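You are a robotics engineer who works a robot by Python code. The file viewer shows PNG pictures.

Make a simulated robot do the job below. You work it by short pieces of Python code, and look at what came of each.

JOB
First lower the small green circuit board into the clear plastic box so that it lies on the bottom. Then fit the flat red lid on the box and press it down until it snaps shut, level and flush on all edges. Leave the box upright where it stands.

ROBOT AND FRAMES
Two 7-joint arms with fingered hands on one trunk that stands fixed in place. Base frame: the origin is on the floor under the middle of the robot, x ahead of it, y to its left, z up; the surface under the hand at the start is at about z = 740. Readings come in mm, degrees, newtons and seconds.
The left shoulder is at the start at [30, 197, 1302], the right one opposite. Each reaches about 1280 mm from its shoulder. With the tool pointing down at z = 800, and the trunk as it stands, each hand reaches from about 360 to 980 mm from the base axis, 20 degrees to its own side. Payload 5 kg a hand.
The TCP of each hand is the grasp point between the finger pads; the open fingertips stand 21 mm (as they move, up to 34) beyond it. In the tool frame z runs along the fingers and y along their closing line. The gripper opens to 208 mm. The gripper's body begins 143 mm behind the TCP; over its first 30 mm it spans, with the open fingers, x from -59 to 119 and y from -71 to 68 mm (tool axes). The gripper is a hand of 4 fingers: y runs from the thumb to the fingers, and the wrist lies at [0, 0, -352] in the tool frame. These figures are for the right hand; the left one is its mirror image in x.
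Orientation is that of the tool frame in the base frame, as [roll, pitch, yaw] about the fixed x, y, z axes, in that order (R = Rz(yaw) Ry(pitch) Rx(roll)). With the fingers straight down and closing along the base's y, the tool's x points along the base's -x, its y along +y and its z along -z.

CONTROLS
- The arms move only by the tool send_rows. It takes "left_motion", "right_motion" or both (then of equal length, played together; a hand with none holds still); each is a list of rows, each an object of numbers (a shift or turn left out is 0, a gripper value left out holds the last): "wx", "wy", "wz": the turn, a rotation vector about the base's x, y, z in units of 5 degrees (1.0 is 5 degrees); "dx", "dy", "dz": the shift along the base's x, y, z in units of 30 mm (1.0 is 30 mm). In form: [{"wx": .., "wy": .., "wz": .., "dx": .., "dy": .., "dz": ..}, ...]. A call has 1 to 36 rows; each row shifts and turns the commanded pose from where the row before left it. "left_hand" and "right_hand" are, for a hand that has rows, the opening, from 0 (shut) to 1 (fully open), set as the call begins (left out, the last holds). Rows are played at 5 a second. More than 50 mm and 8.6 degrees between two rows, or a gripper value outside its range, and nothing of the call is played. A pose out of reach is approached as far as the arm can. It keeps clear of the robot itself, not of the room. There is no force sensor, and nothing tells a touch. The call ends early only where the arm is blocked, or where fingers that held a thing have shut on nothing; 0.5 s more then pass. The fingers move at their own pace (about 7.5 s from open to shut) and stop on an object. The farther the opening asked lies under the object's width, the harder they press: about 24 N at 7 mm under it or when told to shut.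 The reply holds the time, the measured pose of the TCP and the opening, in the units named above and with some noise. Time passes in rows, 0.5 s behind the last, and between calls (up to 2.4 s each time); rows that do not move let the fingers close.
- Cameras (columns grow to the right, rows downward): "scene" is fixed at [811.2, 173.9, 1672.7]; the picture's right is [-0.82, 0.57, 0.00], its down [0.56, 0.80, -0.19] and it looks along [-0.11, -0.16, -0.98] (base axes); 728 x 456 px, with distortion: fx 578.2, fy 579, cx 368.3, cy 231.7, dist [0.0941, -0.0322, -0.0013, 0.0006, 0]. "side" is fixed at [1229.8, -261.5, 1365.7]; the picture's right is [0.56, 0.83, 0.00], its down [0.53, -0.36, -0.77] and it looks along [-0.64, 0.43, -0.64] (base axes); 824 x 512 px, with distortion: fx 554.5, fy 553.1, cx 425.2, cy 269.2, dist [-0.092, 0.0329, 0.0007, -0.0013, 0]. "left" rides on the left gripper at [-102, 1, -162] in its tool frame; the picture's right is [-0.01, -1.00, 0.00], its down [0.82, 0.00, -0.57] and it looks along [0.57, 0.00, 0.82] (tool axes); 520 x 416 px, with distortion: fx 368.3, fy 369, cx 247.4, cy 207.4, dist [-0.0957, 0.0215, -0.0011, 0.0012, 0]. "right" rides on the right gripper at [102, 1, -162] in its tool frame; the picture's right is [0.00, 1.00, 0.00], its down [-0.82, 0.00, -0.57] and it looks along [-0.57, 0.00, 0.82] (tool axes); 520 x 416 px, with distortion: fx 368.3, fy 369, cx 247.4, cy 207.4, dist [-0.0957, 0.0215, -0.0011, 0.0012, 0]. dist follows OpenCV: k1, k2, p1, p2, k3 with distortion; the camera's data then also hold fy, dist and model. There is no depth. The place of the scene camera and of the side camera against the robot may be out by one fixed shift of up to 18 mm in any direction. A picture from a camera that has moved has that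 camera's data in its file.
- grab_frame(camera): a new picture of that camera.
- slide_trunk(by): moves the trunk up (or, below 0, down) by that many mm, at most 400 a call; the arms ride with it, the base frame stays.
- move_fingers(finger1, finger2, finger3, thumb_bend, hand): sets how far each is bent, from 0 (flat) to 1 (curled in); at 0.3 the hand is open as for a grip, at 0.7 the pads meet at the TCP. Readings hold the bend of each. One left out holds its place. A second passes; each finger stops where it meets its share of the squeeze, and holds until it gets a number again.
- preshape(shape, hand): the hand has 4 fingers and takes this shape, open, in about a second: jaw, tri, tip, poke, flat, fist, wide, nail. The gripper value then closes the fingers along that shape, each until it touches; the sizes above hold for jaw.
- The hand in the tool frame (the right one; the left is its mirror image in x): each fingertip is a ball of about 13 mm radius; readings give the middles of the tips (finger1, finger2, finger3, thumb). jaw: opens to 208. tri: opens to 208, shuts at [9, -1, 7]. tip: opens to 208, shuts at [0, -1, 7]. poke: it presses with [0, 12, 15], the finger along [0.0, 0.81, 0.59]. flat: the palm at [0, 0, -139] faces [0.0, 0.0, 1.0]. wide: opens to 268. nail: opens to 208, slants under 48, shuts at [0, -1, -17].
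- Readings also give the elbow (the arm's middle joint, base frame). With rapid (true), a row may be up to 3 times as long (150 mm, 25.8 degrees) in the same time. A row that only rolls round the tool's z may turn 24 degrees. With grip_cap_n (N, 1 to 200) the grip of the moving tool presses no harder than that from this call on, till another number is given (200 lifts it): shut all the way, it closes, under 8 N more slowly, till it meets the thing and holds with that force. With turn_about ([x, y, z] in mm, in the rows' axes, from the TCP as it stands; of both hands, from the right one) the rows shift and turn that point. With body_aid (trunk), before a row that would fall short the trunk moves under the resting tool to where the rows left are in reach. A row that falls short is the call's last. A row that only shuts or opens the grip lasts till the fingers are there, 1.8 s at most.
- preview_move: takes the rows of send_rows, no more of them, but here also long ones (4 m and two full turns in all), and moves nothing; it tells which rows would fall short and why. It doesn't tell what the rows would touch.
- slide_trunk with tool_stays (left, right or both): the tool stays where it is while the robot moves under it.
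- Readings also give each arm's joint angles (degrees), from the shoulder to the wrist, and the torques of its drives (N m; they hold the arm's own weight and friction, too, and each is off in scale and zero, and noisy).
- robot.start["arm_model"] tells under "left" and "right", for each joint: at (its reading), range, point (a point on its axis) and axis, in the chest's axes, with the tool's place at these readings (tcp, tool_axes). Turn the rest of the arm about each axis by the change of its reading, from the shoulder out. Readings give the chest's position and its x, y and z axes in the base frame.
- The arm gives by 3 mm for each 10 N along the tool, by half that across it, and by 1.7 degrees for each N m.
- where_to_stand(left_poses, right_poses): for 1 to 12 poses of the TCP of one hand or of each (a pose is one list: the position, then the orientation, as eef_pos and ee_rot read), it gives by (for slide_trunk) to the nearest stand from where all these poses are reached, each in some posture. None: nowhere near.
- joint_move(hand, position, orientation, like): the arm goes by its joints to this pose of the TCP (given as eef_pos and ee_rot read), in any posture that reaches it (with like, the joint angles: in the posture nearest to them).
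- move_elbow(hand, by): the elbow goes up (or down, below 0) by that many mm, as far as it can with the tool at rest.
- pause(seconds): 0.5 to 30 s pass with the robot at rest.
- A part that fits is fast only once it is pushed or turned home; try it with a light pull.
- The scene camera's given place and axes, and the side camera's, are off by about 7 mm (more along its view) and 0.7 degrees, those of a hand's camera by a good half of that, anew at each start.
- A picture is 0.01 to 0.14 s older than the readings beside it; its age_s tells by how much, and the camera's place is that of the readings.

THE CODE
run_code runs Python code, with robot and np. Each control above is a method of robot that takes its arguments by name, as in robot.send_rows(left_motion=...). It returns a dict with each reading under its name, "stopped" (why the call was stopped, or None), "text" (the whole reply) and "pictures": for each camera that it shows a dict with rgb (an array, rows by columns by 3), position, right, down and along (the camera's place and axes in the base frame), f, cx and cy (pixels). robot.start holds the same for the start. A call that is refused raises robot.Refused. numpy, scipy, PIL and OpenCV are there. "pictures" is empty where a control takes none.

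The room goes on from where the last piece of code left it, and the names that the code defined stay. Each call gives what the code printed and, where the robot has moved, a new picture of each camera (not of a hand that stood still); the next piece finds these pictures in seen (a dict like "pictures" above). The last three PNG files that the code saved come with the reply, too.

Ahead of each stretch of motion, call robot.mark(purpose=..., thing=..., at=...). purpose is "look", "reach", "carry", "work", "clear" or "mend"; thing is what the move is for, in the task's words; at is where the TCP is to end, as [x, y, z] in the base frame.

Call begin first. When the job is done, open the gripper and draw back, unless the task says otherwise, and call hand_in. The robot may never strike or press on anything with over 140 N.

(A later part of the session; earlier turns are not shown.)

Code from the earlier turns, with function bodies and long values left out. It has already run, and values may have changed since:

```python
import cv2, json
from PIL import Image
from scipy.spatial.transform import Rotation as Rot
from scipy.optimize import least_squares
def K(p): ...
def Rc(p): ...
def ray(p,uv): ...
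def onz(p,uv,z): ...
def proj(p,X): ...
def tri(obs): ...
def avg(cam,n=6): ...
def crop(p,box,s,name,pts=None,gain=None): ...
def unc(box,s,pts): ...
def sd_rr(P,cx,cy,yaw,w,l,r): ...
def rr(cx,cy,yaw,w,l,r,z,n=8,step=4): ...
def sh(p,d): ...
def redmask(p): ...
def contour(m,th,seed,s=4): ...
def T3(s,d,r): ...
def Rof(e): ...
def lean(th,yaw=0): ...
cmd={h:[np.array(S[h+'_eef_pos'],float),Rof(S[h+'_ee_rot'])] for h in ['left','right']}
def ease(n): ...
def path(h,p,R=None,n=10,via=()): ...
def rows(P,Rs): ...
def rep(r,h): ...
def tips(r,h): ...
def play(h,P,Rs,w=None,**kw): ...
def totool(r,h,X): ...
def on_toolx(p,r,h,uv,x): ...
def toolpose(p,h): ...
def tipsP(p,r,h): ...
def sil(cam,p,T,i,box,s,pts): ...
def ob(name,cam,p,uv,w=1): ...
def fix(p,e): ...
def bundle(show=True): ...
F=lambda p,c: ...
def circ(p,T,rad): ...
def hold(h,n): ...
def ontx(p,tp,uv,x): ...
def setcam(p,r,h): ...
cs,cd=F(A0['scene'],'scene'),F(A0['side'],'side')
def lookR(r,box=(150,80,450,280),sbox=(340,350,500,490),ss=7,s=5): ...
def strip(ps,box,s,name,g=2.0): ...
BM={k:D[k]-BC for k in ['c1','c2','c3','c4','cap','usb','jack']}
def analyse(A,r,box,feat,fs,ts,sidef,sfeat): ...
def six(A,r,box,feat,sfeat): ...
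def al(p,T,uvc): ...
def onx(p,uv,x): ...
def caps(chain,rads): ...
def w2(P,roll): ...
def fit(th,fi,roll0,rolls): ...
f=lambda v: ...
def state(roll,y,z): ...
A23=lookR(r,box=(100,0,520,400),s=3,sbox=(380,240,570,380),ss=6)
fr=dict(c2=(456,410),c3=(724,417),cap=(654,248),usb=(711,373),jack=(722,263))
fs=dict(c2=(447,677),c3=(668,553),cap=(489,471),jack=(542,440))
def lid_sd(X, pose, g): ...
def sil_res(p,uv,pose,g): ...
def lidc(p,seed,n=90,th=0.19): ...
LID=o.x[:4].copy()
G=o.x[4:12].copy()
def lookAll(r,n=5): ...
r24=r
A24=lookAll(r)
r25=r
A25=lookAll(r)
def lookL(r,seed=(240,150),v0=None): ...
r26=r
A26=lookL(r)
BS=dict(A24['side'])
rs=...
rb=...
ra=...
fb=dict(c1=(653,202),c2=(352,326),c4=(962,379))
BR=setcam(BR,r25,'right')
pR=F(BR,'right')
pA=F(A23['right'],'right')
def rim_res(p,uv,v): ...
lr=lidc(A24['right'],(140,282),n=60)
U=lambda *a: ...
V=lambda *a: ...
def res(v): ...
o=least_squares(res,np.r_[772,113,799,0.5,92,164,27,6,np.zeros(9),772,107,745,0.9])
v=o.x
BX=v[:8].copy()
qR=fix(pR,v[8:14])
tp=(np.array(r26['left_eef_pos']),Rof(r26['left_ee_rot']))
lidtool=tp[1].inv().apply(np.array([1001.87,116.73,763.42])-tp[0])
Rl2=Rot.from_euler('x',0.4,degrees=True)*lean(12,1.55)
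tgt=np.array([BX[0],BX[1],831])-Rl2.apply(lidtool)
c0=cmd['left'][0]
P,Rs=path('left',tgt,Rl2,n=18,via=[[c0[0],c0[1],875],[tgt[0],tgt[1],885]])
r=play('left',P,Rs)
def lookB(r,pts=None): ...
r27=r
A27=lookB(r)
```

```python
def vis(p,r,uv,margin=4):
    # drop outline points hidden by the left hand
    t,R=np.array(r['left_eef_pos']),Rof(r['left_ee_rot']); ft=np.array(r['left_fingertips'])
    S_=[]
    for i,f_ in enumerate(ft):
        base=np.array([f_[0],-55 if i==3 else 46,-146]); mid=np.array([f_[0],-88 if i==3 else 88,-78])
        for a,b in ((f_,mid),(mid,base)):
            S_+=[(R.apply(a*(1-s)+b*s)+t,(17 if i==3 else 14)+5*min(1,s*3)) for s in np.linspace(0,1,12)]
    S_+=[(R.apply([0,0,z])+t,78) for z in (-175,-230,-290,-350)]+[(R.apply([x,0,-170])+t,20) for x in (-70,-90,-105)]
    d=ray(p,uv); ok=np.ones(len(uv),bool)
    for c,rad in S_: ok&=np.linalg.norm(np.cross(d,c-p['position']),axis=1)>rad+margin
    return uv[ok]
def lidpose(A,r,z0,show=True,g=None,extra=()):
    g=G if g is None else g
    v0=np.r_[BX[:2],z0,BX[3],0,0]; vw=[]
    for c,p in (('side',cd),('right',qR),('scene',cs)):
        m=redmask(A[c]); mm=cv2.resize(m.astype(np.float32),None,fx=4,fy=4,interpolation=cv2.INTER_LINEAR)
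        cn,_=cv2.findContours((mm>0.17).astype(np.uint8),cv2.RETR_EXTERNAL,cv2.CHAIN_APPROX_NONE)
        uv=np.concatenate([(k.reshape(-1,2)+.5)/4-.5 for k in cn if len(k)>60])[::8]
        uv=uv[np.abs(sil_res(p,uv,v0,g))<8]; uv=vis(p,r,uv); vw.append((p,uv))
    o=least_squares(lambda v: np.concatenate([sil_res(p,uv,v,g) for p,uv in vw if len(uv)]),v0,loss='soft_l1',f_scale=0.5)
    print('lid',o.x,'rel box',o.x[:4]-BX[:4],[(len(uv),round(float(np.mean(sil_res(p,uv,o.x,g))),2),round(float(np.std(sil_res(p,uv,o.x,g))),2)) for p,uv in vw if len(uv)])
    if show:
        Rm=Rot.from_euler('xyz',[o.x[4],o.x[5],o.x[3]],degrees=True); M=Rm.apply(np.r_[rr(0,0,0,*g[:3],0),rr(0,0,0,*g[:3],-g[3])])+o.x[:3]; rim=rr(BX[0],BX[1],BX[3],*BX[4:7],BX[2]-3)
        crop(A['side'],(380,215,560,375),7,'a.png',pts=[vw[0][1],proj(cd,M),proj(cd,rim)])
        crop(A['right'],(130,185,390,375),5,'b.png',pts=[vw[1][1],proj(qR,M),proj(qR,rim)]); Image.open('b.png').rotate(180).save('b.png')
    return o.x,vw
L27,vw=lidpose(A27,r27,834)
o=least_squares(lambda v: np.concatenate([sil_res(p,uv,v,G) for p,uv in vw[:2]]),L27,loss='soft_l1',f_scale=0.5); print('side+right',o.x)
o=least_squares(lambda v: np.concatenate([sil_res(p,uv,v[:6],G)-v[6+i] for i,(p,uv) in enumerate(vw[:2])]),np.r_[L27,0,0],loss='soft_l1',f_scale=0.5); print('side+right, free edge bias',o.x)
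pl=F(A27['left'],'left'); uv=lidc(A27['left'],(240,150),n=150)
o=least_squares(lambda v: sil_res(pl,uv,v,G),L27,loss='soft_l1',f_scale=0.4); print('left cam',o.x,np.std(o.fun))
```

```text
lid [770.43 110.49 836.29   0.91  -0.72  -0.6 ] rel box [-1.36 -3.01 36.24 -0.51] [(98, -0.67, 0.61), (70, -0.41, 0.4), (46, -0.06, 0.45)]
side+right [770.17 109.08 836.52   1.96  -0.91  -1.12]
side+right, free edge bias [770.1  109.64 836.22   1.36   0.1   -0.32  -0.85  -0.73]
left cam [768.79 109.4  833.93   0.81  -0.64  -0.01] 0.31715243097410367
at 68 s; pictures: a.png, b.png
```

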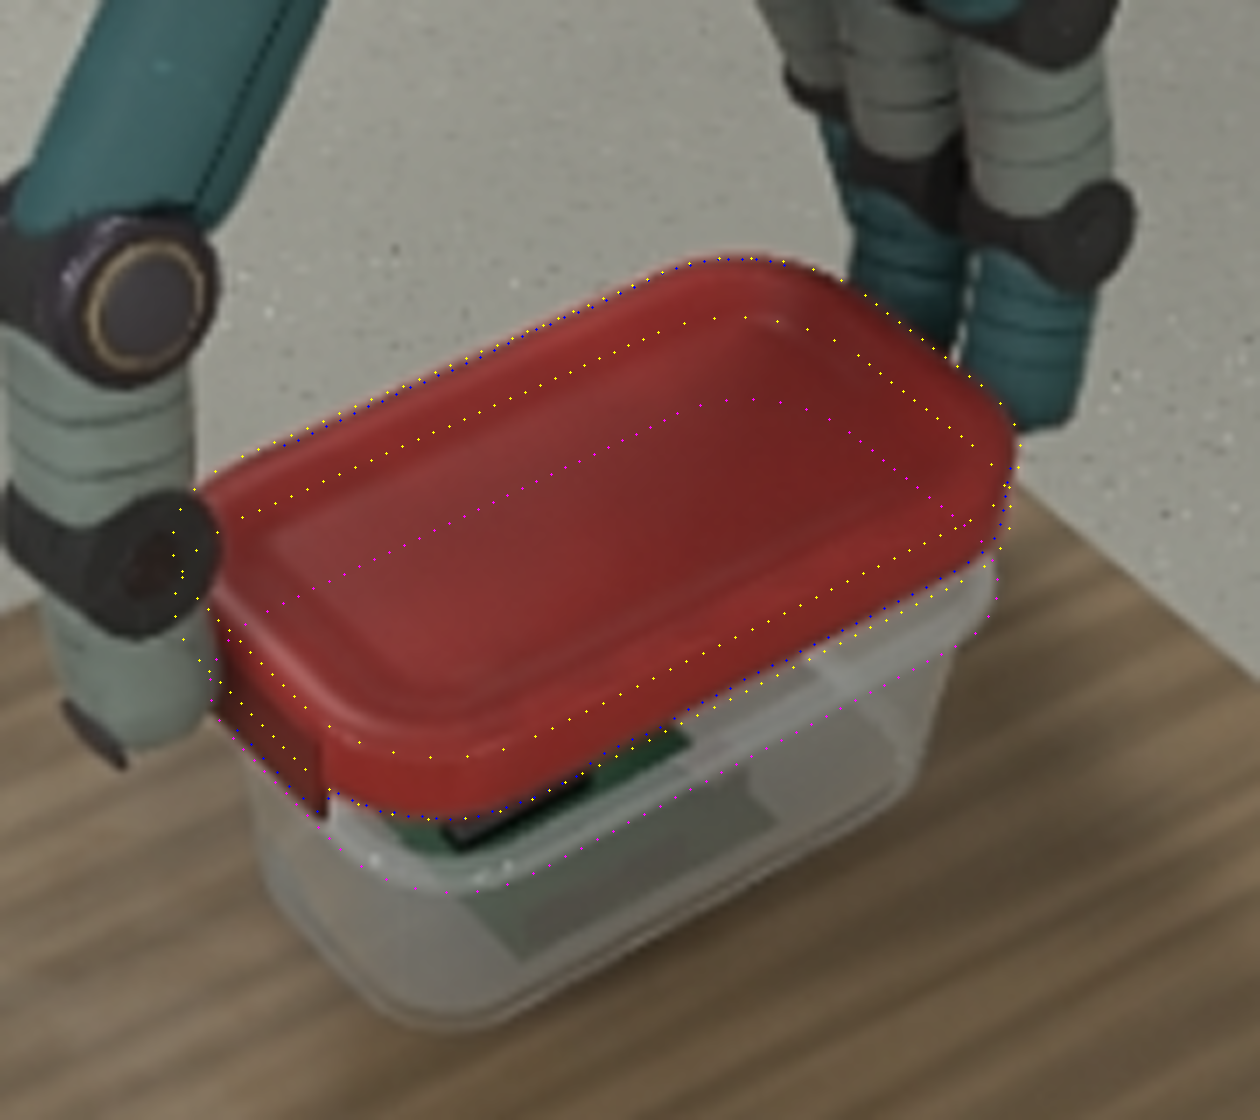

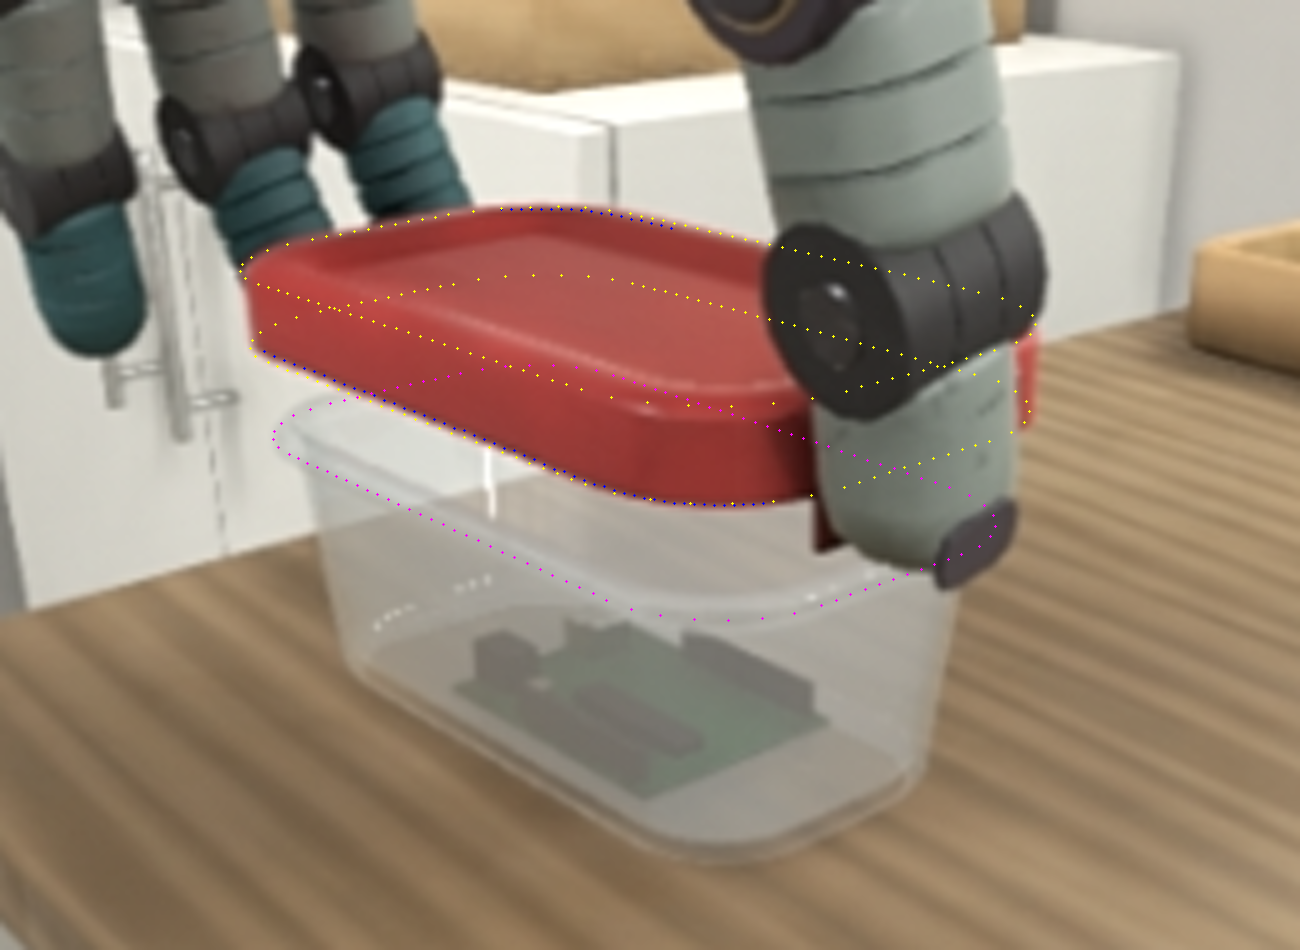

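```python
from scipy.ndimage import map_coordinates, gaussian_filter
def edges(p,step=8):
    a=p['rgb'].astype(float); c=a[...,0]-a[...,1]
    mm=cv2.resize(redmask(p).astype(np.float32),None,fx=4,fy=4,interpolation=cv2.INTER_LINEAR)
    cn,_=cv2.findContours((mm>0.16).astype(np.uint8),cv2.RETR_EXTERNAL,cv2.CHAIN_APPROX_NONE); out=[]
    for k in cn:
        if len(k)<60: continue
        k=(k.reshape(-1,2)+.5)/4-.5
        for i in range(0,len(k),step):
            t=k[(i+8)%len(k)]-k[i-8]
            if np.linalg.norm(t)<2: continue
            n=np.array([t[1],-t[0]])/np.linalg.norm(t); s=np.linspace(-2.5,2.5,41); q=k[i]+s[:,None]*n
            pr=map_coordinates(c,[q[:,1],q[:,0]],order=1); h=(pr[0]+pr[-1])/2; j=np.where(np.diff(np.sign(pr-h))!=0)[0]
            if len(j)==1: j=j[0]; out.append(q[j]+(q[j+1]-q[j])*(h-pr[j])/(pr[j+1]-pr[j]))
    return np.array(out)
def vis(p,r,uv,z,margin=3):
    t,R=np.array(r['left_eef_pos']),Rof(r['left_ee_rot']); ft=np.array(r['left_fingertips']); S_=[]
    for i,f_ in enumerate(ft):
        base=np.array([f_[0],-55 if i==3 else 46,-146]); mid=np.array([f_[0],-88 if i==3 else 88,-78])
        for a,b in ((f_,mid),(mid,base)):
            S_+=[(R.apply(a*(1-s)+b*s)+t,(15 if i==3 else 13)+(6*min(1,s*3) if a is f_ else 7)) for s in np.linspace(0,1,12)]
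    S_+=[(R.apply([0,0,z_])+t,78) for z_ in (-175,-230,-290,-350)]+[(R.apply([x,0,-170])+t,20) for x in (-70,-90,-105)]
    d=ray(p,uv); ok=np.ones(len(uv),bool); dist=(z-p['position'][2])/d[:,2]
    for c,rad in S_: ok&=(np.linalg.norm(np.cross(d,c-p['position']),axis=1)>rad+margin)|(d@(c-p['position'])>dist+3)
    return uv[ok]
def regR(A):
    g=lambda p: cv2.cvtColor(p['rgb'][165:252,190:330],cv2.COLOR_RGB2GRAY).astype(np.float32)
    _,W=cv2.findTransformECC(g(BR),g(A['right']),np.eye(2,3,dtype=np.float32),cv2.MOTION_TRANSLATION,(3,100,1e-6),None,3)
    du,dv=W[:,2]; q=dict(qR); q['cx']+=du; q['cy']+=dv; print('right cam shift',round(du,2),round(dv,2)); return q
def lidviews(A,r,v0,cams):
    vw=[]
    for c,p in cams:
        uv=edges(A[c]); uv=uv[np.abs(sil_res(p,uv,v0,G))<4]
        vw.append((p,vis(p,r,uv,v0[2]) if r else uv))
    return vw
q27=regR(A27)
V1=lidviews(A27,r27,L27,[('side',cd),('right',q27),('scene',cs)])
P0_=np.r_[LID,0,0]
V0=lidviews(A23,None,P0_,[('side',cd),('scene',cs)])+lidviews(A24,r24,P0_,[('right',qR)])
V2=lidviews(A25,None,P0_,[('left',F(A25['left'],'left'))]); V3=lidviews(A23,None,P0_,[('right',pA)])
def res(v):
    g=v[:8]; p0=np.r_[v[8:12],0,0]
    return np.concatenate([sil_res(p,uv,p0,g) for p,uv in V0]+[sil_res(p,uv,v[12:18],g) for p,uv in V1]+[sil_res(sh(V2[0][0],v[18:21]),V2[0][1],p0+[0,0,0,v[24],0,0],g)*.6,sil_res(sh(V3[0][0],v[21:24]),V3[0][1],p0,g),v[18:24]*.7,[(g[7]-25)*1,(g[5]-23.5)*.5,(g[6]-2.5)*.5]])
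g0=G.copy(); g0[4]=2
o=least_squares(res,np.r_[g0,LID,L27,np.zeros(7)],loss='soft_l1',f_scale=0.4); print('G',o.x[:8],'\ntable',o.x[8:12],'\nnow',o.x[12:18],o.x[18:],np.std(o.fun)); G=o.x[:8].copy(); L27=o.x[12:18].copy()
def lidpose(A,r,v0):
    q=regR(A); vw=lidviews(A,r,v0,[('side',cd),('right',q),('scene',cs)]); vw=[x for x in vw if len(x[1])]
    for n,sel in (('side+right',vw[:2]),('all',vw)):
        o=least_squares(lambda v: np.concatenate([sil_res(p,uv,v,G) for p,uv in sel]),v0,loss='soft_l1',f_scale=0.4)
        print(n,o.x,'rel box',o.x[:4]-BX[:4],[(len(uv),round(float(np.median(sil_res(p,uv,o.x,G))),2),round(float(np.std(sil_res(p,uv,o.x,G))),2)) for p,uv in sel])
    Rm=Rot.from_euler('xyz',[o.x[4],o.x[5],o.x[3]],degrees=True); M=Rm.apply(rr(0,0,0,*G[:3],-G[3]))+o.x[:3]; rim=rr(BX[0],BX[1],BX[3],*BX[4:7],BX[2]-3)
    crop(A['right'],(130,185,390,375),5,'c.png',pts=[vw[1][1],proj(q,M),proj(q,rim)]); Image.open('c.png').rotate(180).save('c.png')
    return o.x
L27=lidpose(A27,r27,L27)
```

```text
right cam shift -0.26 -0.14
G [ 97.47 168.63  29.65  16.23  -1.24  24.39   2.41  22.05] 
table [1003.27  118.01  765.96    4.36] 
now [770.39 109.81 836.56   0.82  -0.29  -0.82] [-0.15 -0.07  0.64  1.93  0.23 -1.31 -0.42] 0.3918217824239107
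right cam shift -0.26 -0.14
side+right [770.29 109.49 836.61   0.84  -0.3   -0.87] rel box [-1.5  -4.01 36.56 -0.57] [(113, -0.22, 0.43), (127, -0.15, 0.58)]
all [770.39 109.81 836.55   0.82  -0.29  -0.82] rel box [-1.4  -3.68 36.51 -0.59] [(113, -0.2, 0.46), (127, -0.12, 0.57), (49, 0.14, 0.51)]
at 68 s; pictures: c.png
```

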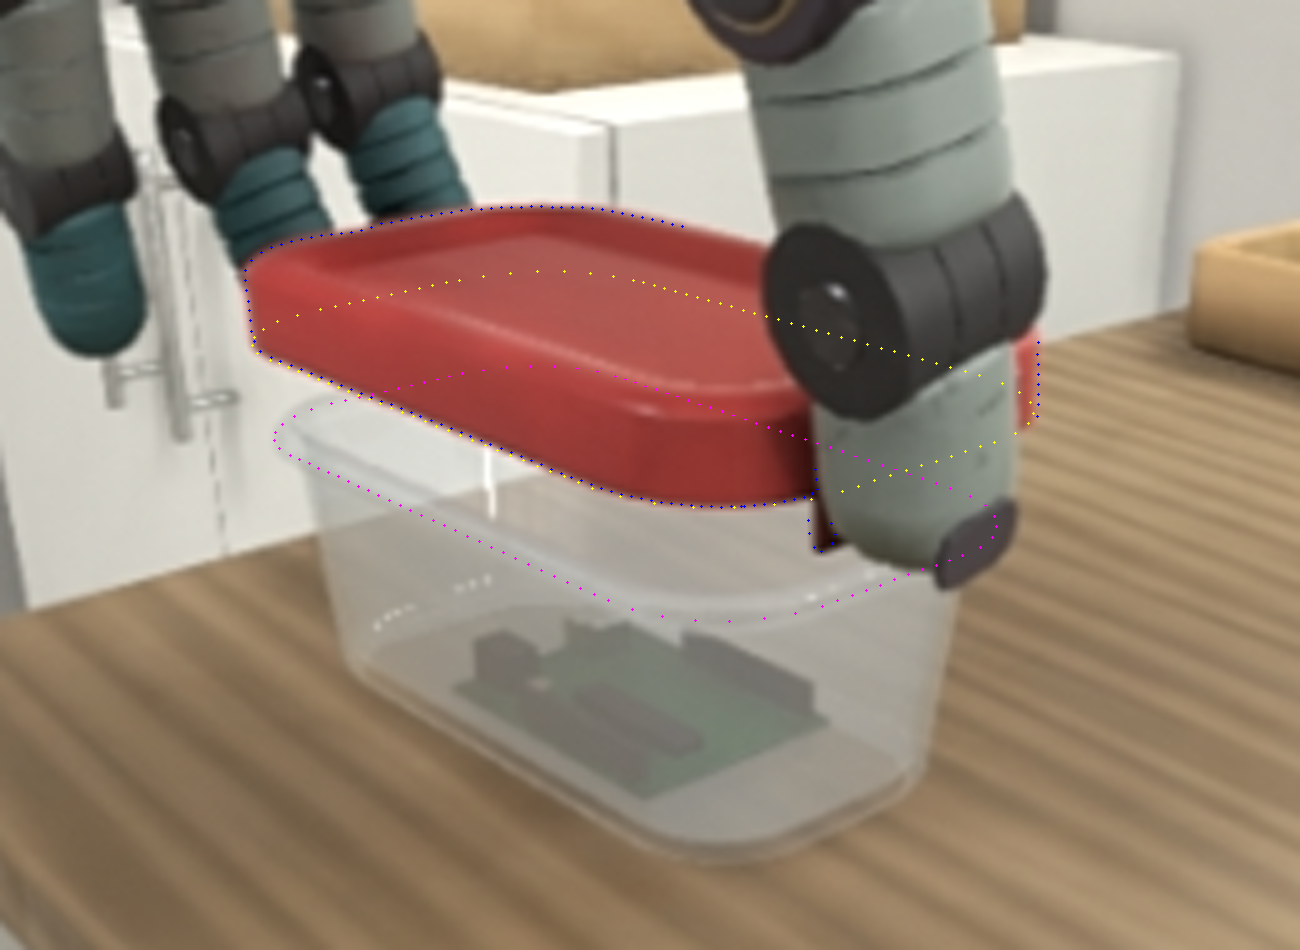

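```python
def corr(L,dz,gain_t=0.7):
    dR=Rot.from_euler('xyz',[-L[4]*gain_t,-L[5]*gain_t,BX[3]-L[3]],degrees=True)
    goal=np.array([BX[0],BX[1],L[2]+dz]); arm=-cmd['left'][1].apply(lidtool)
    return cmd['left'][0]+(goal-L[:3])+(dR.apply(arm)-arm), dR*cmd['left'][1]
p_,R_=corr(L27,-7.5)
P,Rs=path('left',p_,R_,n=4)
r=play('left',P,Rs); r28=r; A28=lookB(r)
L28=lidpose(A28,r28,np.r_[BX[:2],829,BX[3],0,0])
```

```text
t 69.6 stopped None cmd [754.72 119.98 822.83] [ 179.37   11.45 -177.99]
  eef_pos [753.2, 118.3, 824.8]
  ee_rot [179.5, 11.2, -178.3]
  width 167.3
  bend [0.4, 0.4, 0.26, 0.36]
  fingertips [[-36.9, 91.4, 8.9], [0.3, 90.9, 8.7], [37.2, 124.0, 6.3], [0.0, -103.1, 6.1]]
  joint angles [-16.3, 57.7, -17.8, 98.4, -23.5, 17.6, 119.6]
  joint torques [-15.75, -54.67, 0.9, -13.53, -0.21, -0.86, 0.44]
  tips base [[788.2, 210.9, 824.0], [751.7, 209.3, 817.0], [714.1, 241.2, 812.5], [757.6, 15.3, 817.9]]
right cam shift -0.13 -0.3
side+right [771.79 112.32 828.89   1.57  -0.17  -0.33] rel box [-0.01 -1.17 28.84  0.16] [(116, -0.24, 0.39), (118, -0.03, 0.48)]
all [771.86 113.   828.75   1.21  -0.12  -0.39] rel box [ 0.06 -0.5  28.7  -0.2 ] [(116, -0.18, 0.41), (118, -0.06, 0.51), (47, 0.01, 0.55)]
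at 70 s; pictures: scene, left, side, a.png, b.png, c.png
```

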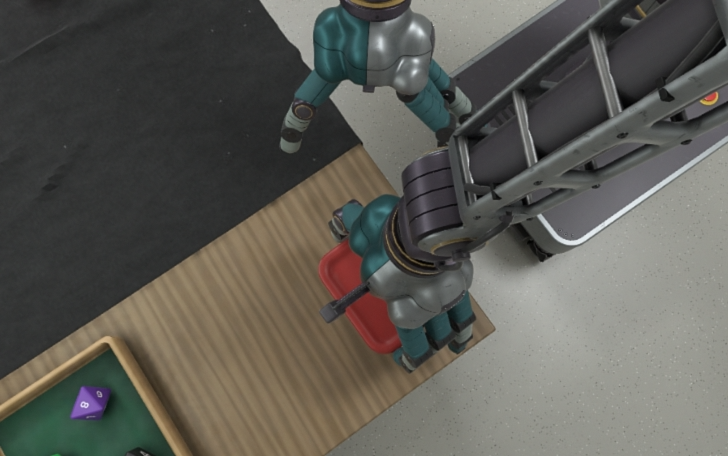

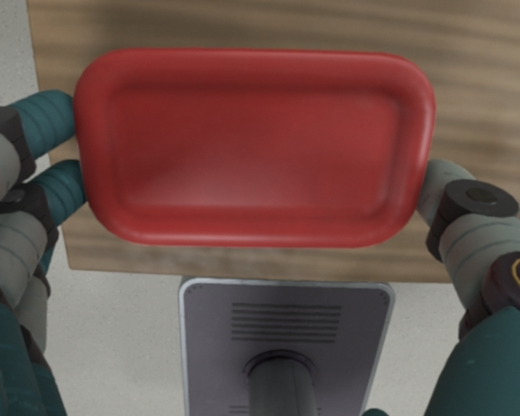

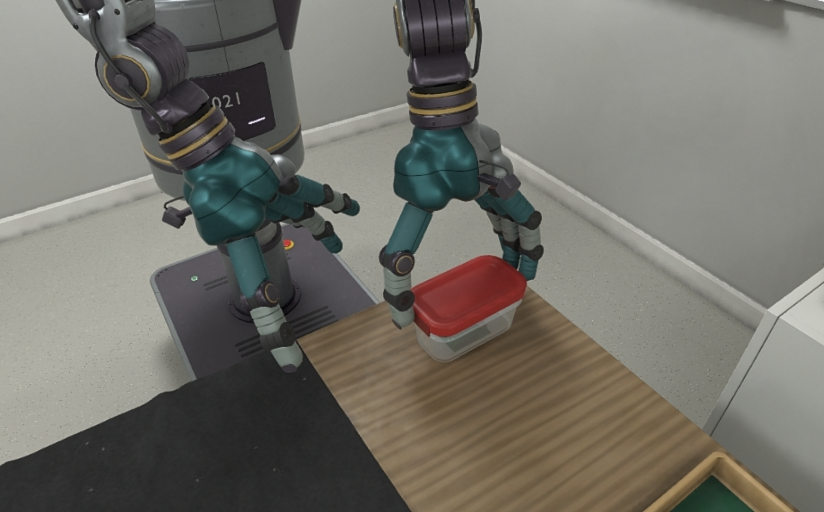

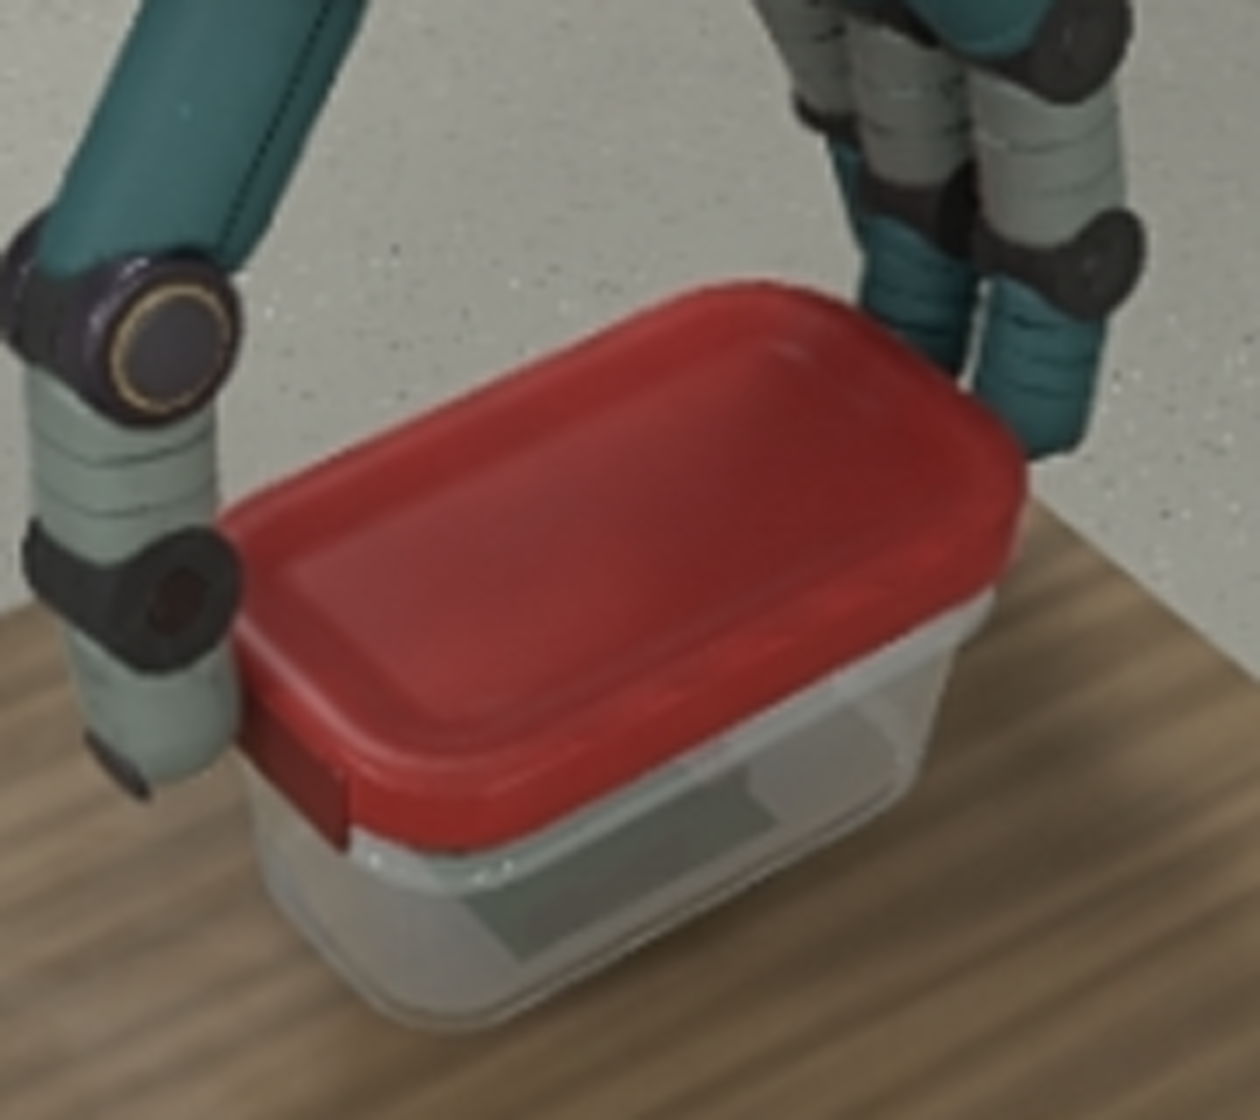

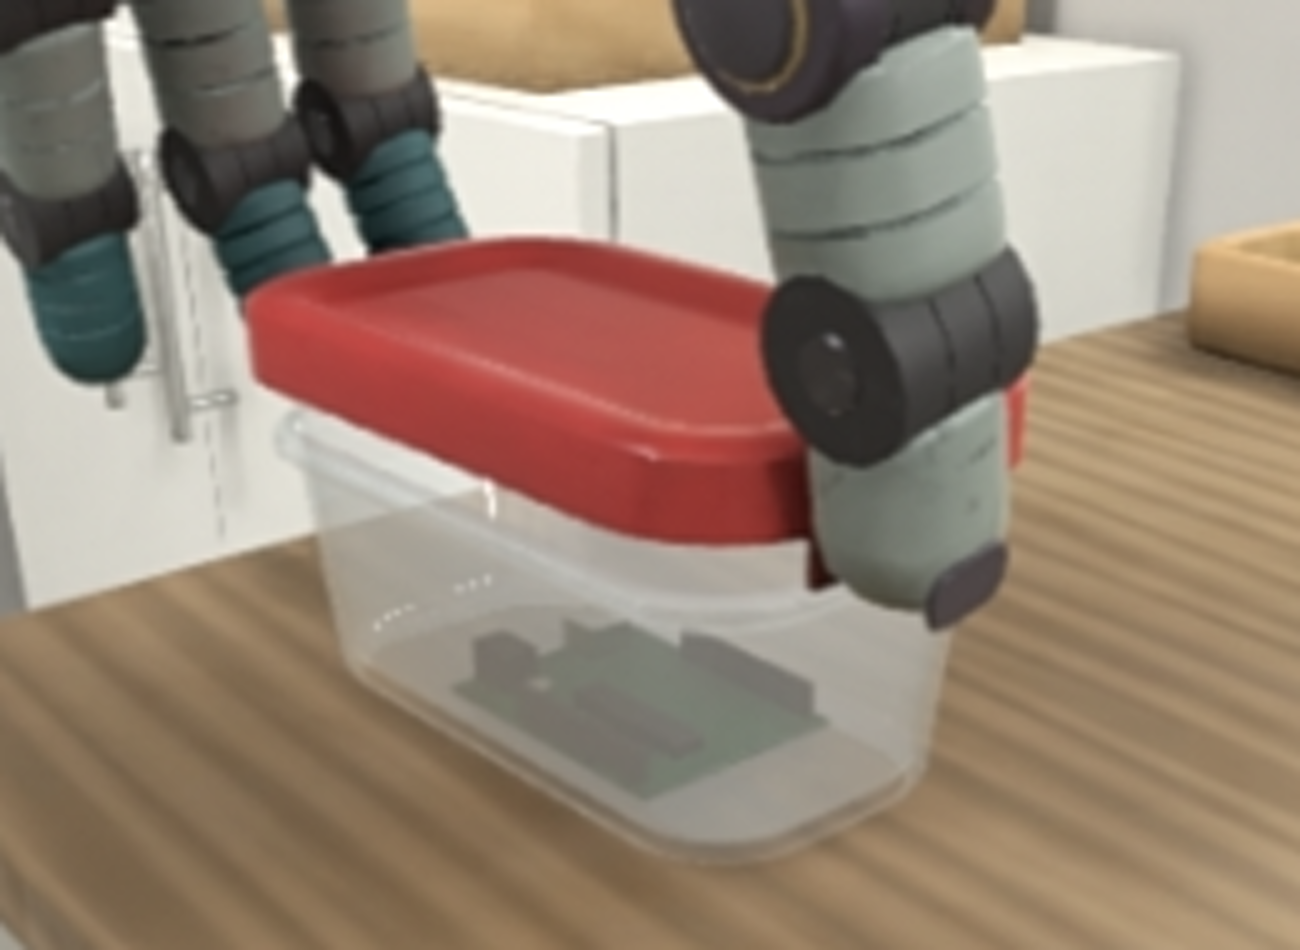

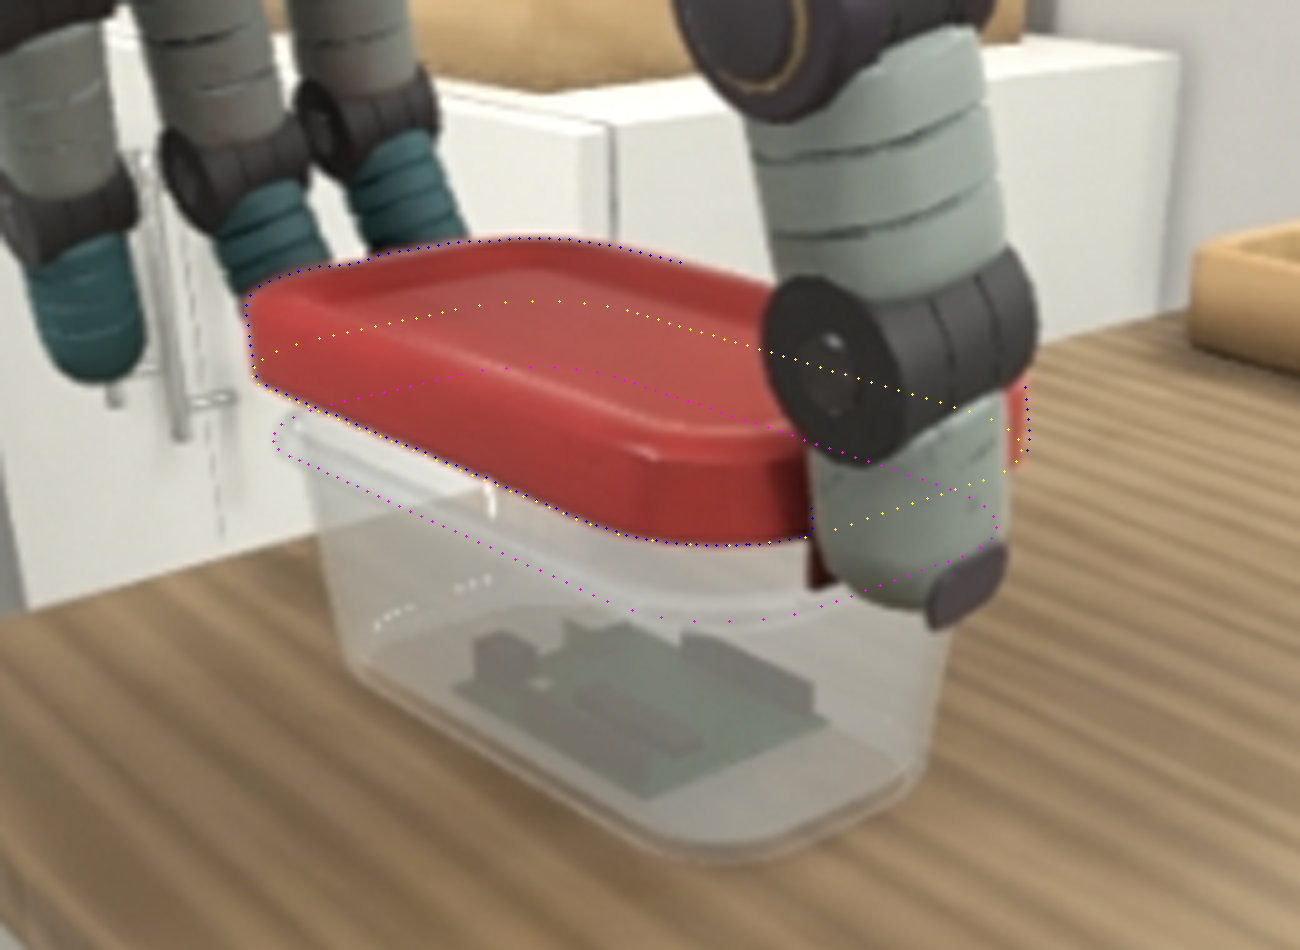

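```python
import inspect
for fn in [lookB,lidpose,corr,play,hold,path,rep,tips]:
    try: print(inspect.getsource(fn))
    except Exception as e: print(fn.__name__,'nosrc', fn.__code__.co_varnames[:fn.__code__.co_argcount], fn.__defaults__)
print(cmd['left'][0], cmd['left'][1].as_euler('xyz',degrees=True))
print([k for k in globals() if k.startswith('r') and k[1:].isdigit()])
print(BX, G, L28)
```

```text
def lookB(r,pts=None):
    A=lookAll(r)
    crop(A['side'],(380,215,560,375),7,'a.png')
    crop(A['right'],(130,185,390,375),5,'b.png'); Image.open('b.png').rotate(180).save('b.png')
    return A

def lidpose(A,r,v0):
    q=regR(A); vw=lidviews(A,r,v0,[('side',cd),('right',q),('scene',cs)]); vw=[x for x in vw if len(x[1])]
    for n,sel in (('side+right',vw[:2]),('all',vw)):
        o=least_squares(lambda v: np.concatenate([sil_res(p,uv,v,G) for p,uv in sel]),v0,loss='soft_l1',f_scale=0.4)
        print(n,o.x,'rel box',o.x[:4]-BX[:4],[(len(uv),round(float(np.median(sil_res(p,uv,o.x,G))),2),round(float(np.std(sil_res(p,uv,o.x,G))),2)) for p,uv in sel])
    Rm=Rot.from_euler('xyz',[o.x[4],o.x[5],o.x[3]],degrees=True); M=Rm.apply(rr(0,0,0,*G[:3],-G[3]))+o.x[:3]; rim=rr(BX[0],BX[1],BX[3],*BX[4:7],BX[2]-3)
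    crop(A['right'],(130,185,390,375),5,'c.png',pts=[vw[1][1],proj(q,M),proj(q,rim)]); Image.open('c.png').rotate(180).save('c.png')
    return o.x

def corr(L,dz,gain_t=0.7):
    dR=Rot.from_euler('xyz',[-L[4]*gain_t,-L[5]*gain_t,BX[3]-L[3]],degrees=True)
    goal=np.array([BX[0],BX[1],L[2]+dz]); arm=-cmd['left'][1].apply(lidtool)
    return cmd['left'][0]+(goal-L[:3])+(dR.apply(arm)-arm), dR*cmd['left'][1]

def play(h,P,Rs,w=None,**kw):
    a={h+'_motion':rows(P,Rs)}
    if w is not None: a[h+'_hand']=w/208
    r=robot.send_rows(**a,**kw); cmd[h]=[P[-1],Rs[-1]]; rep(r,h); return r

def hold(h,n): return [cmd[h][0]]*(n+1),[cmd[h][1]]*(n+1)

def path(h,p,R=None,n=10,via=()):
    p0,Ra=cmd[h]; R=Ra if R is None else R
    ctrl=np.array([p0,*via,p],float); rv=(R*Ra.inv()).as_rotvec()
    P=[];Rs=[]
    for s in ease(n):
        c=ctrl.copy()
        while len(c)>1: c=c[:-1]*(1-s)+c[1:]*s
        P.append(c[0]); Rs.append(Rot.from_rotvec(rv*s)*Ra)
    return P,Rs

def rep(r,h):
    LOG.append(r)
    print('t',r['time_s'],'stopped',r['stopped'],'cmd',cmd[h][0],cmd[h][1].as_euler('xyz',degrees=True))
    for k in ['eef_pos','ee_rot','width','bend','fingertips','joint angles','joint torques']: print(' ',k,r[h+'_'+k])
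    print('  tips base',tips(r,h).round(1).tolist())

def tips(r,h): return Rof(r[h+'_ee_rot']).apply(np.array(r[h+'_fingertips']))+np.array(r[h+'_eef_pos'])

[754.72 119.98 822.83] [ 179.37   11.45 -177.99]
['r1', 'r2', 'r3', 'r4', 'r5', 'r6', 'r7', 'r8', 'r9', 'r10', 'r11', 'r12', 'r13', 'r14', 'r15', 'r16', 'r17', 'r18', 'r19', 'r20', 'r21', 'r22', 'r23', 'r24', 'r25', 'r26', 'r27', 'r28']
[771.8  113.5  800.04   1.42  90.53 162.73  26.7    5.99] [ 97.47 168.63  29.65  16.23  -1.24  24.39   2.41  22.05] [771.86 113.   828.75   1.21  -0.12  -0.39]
at 70 s; pictures: none, as the robot has not moved
```

```python
A=lookB(r28)
Image.fromarray(A['side']['rgb']).resize((1236,768)).save('c.png')
print(r28['text'])
```

```text
time_s: 69.6
left_eef_pos: [753.2, 118.3, 824.8]
left_ee_rot: [179.5, 11.2, -178.3]
left_width: 167.3
left_shape: tri
left_bend: [0.4, 0.4, 0.26, 0.36]
left_fingertips: [[-36.9, 91.4, 8.9], [0.3, 90.9, 8.7], [37.2, 124.0, 6.3], [0.0, -103.1, 6.1]]
left_joint angles: [-16.3, 57.7, -17.8, 98.4, -23.5, 17.6, 119.6]
left_joint torques: [-15.75, -54.67, 0.9, -13.53, -0.21, -0.86, 0.44]
left_elbow: [443.2, 170.9, 1544.7]
right_eef_pos: [649.2, -68.7, 825.5]
right_ee_rot: [-179.8, 25.0, -129.7]
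right_width: 208.0
right_shape: tip
right_bend: [0.0, 0.3, 0.0, 0.3]
right_fingertips: [[37.0, 164.4, -19.7], [0.0, 117.2, 8.2], [-36.4, 163.6, -20.0], [-0.1, -119.9, 5.8]]
right_joint angles: [-5.5, 50.5, -11.4, 119.3, -57.2, -10.3, -85.6]
right_joint torques: [-15.65, -46.77, 8.46, -5.85, -0.17, -2.14, 0.19]
right_elbow: [423.2, -261.5, 1567.3]
left joints allow a turn about the tool's z of: [330.0, -120.0]
trunk travel left (down, up): [-154.0, 336.0]
chest position: [5.5, 0.1, 1299.2]
chest axes: [[1.0, 0.0, -0.0046], [0.0, 1.0, 0.0003], [0.0046, -0.0003, 1.0]]
at 70 s; pictures: a.png, b.png, c.png
```

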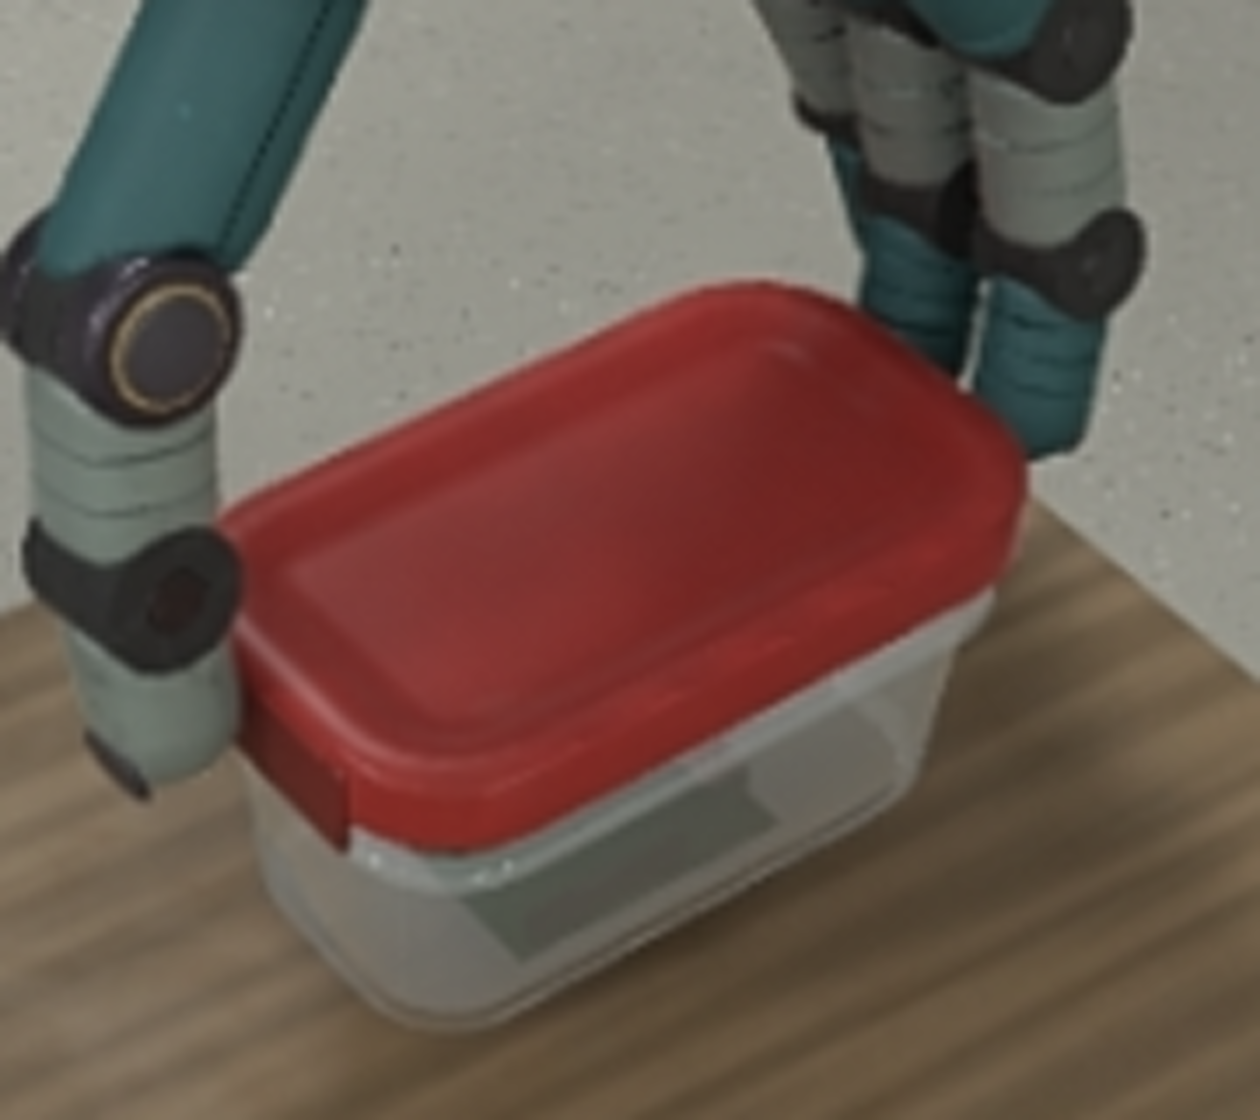

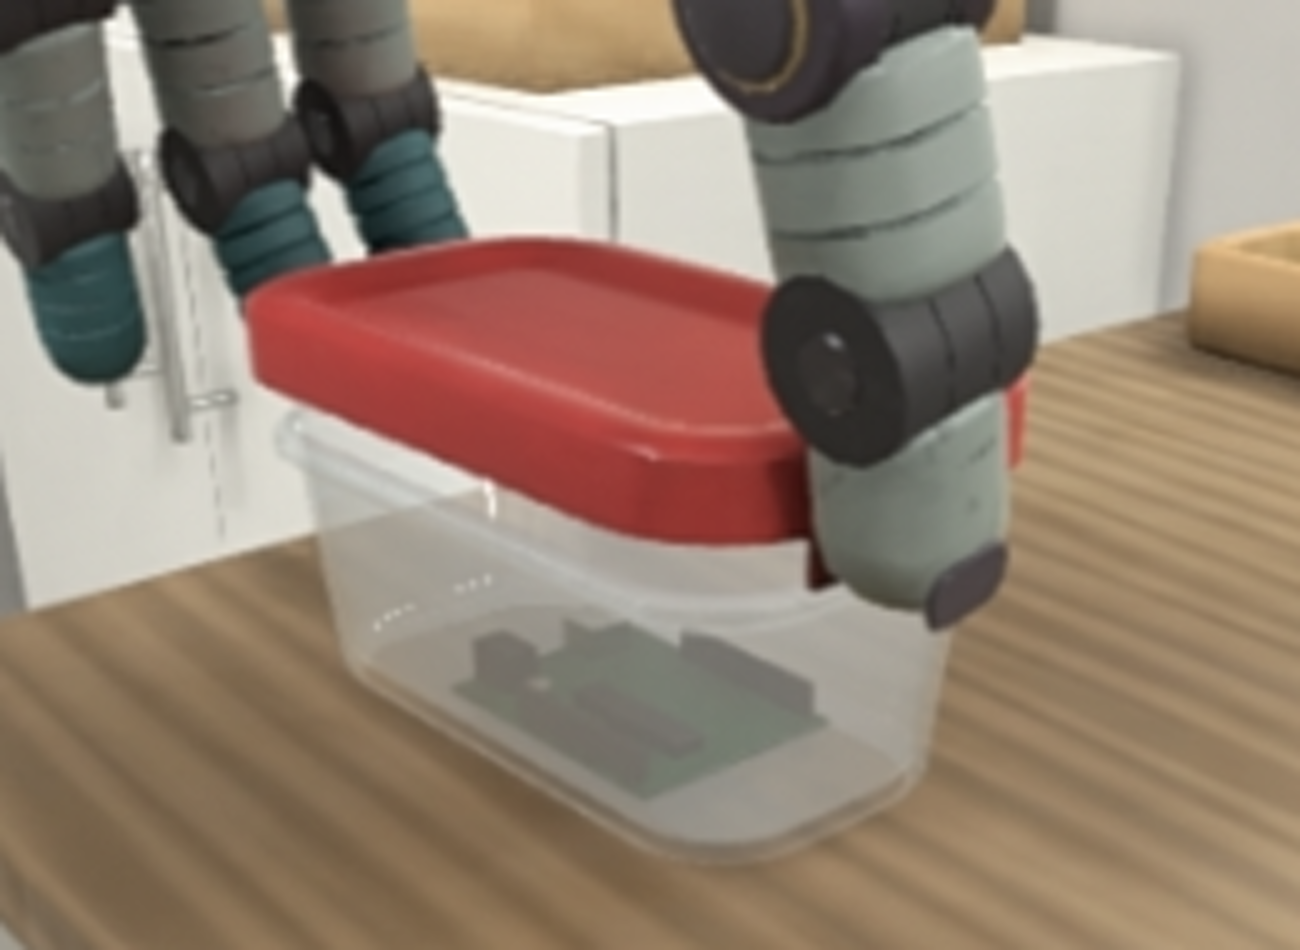

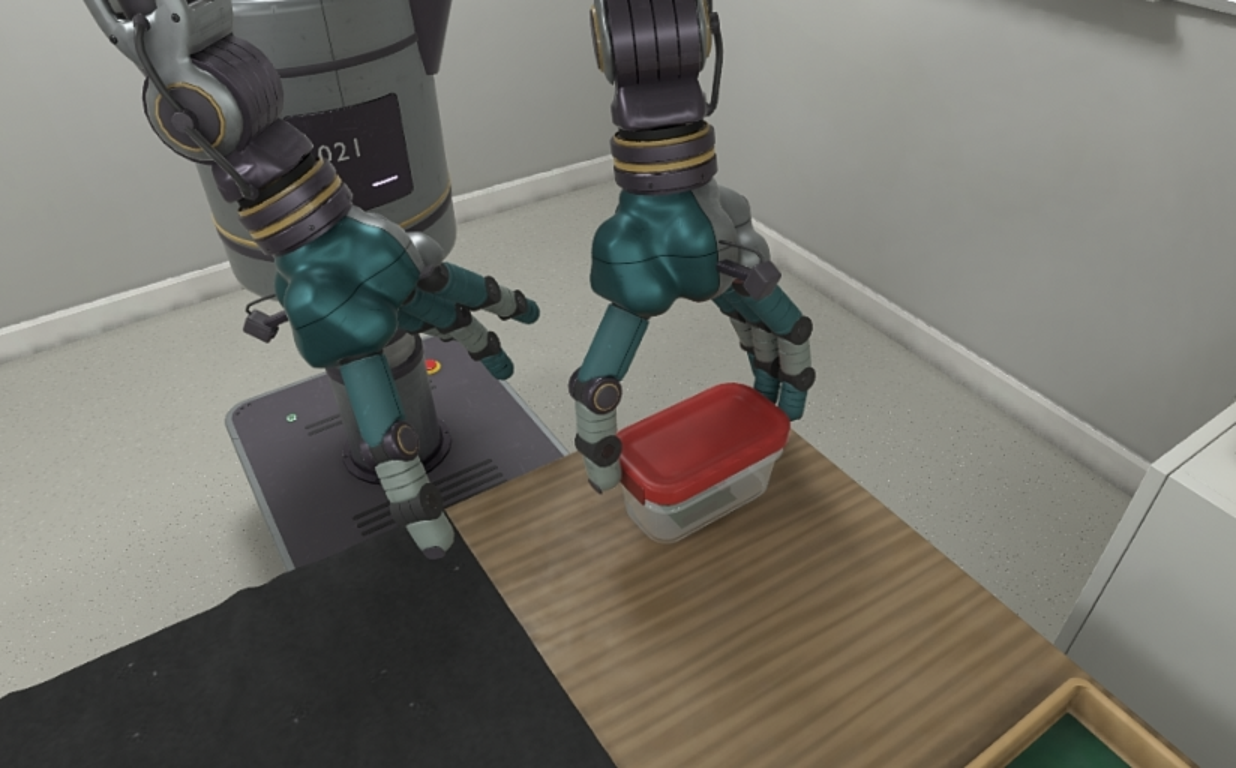

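```python
p=cmd['left'][0]+np.array([0,0.6,-18])
robot.mark(purpose='carry',thing='flat red lid',at=[float(x) for x in (p+[0,0,-6]).round(1)])
r29=play('left',*path('left',p,n=8))
A=lookB(r29)
L29=lidpose(A,r29,np.r_[BX[:2],811,BX[3],0,0])
```

```text
t 71.6 stopped None cmd [754.72 120.58 804.83] [ 179.37   11.45 -177.99]
  eef_pos [753.5, 117.8, 811.0]
  ee_rot [-179.7, 11.3, -177.8]
  width 167.4
  bend [0.4, 0.4, 0.26, 0.36]
  fingertips [[-36.9, 91.4, 8.9], [0.3, 91.0, 7.5], [37.2, 124.0, 6.3], [-0.4, -101.8, 6.0]]
  joint angles [-15.5, 58.9, -17.6, 98.2, -23.1, 15.8, 119.4]
  joint torques [-11.94, -50.75, 0.15, -10.23, -0.47, -0.98, -0.26]
  tips base [[788.0, 210.5, 809.0], [751.3, 208.7, 803.1], [713.6, 240.3, 796.9], [758.9, 16.1, 805.7]]
right cam shift 0.09 0.11
side+right [772.16 112.07 814.91   1.57  -1.2    1.2 ] rel box [ 0.37 -1.43 14.86  0.16] [(108, -0.17, 0.4), (98, -0.08, 0.39)]
all [772.25 112.88 814.64   1.35  -1.     1.47] rel box [ 0.45 -0.62 14.6  -0.07] [(108, -0.24, 0.35), (98, -0.13, 0.49), (44, 0.09, 0.53)]
at 72 s; pictures: scene, left, side, a.png, b.png, c.png
```

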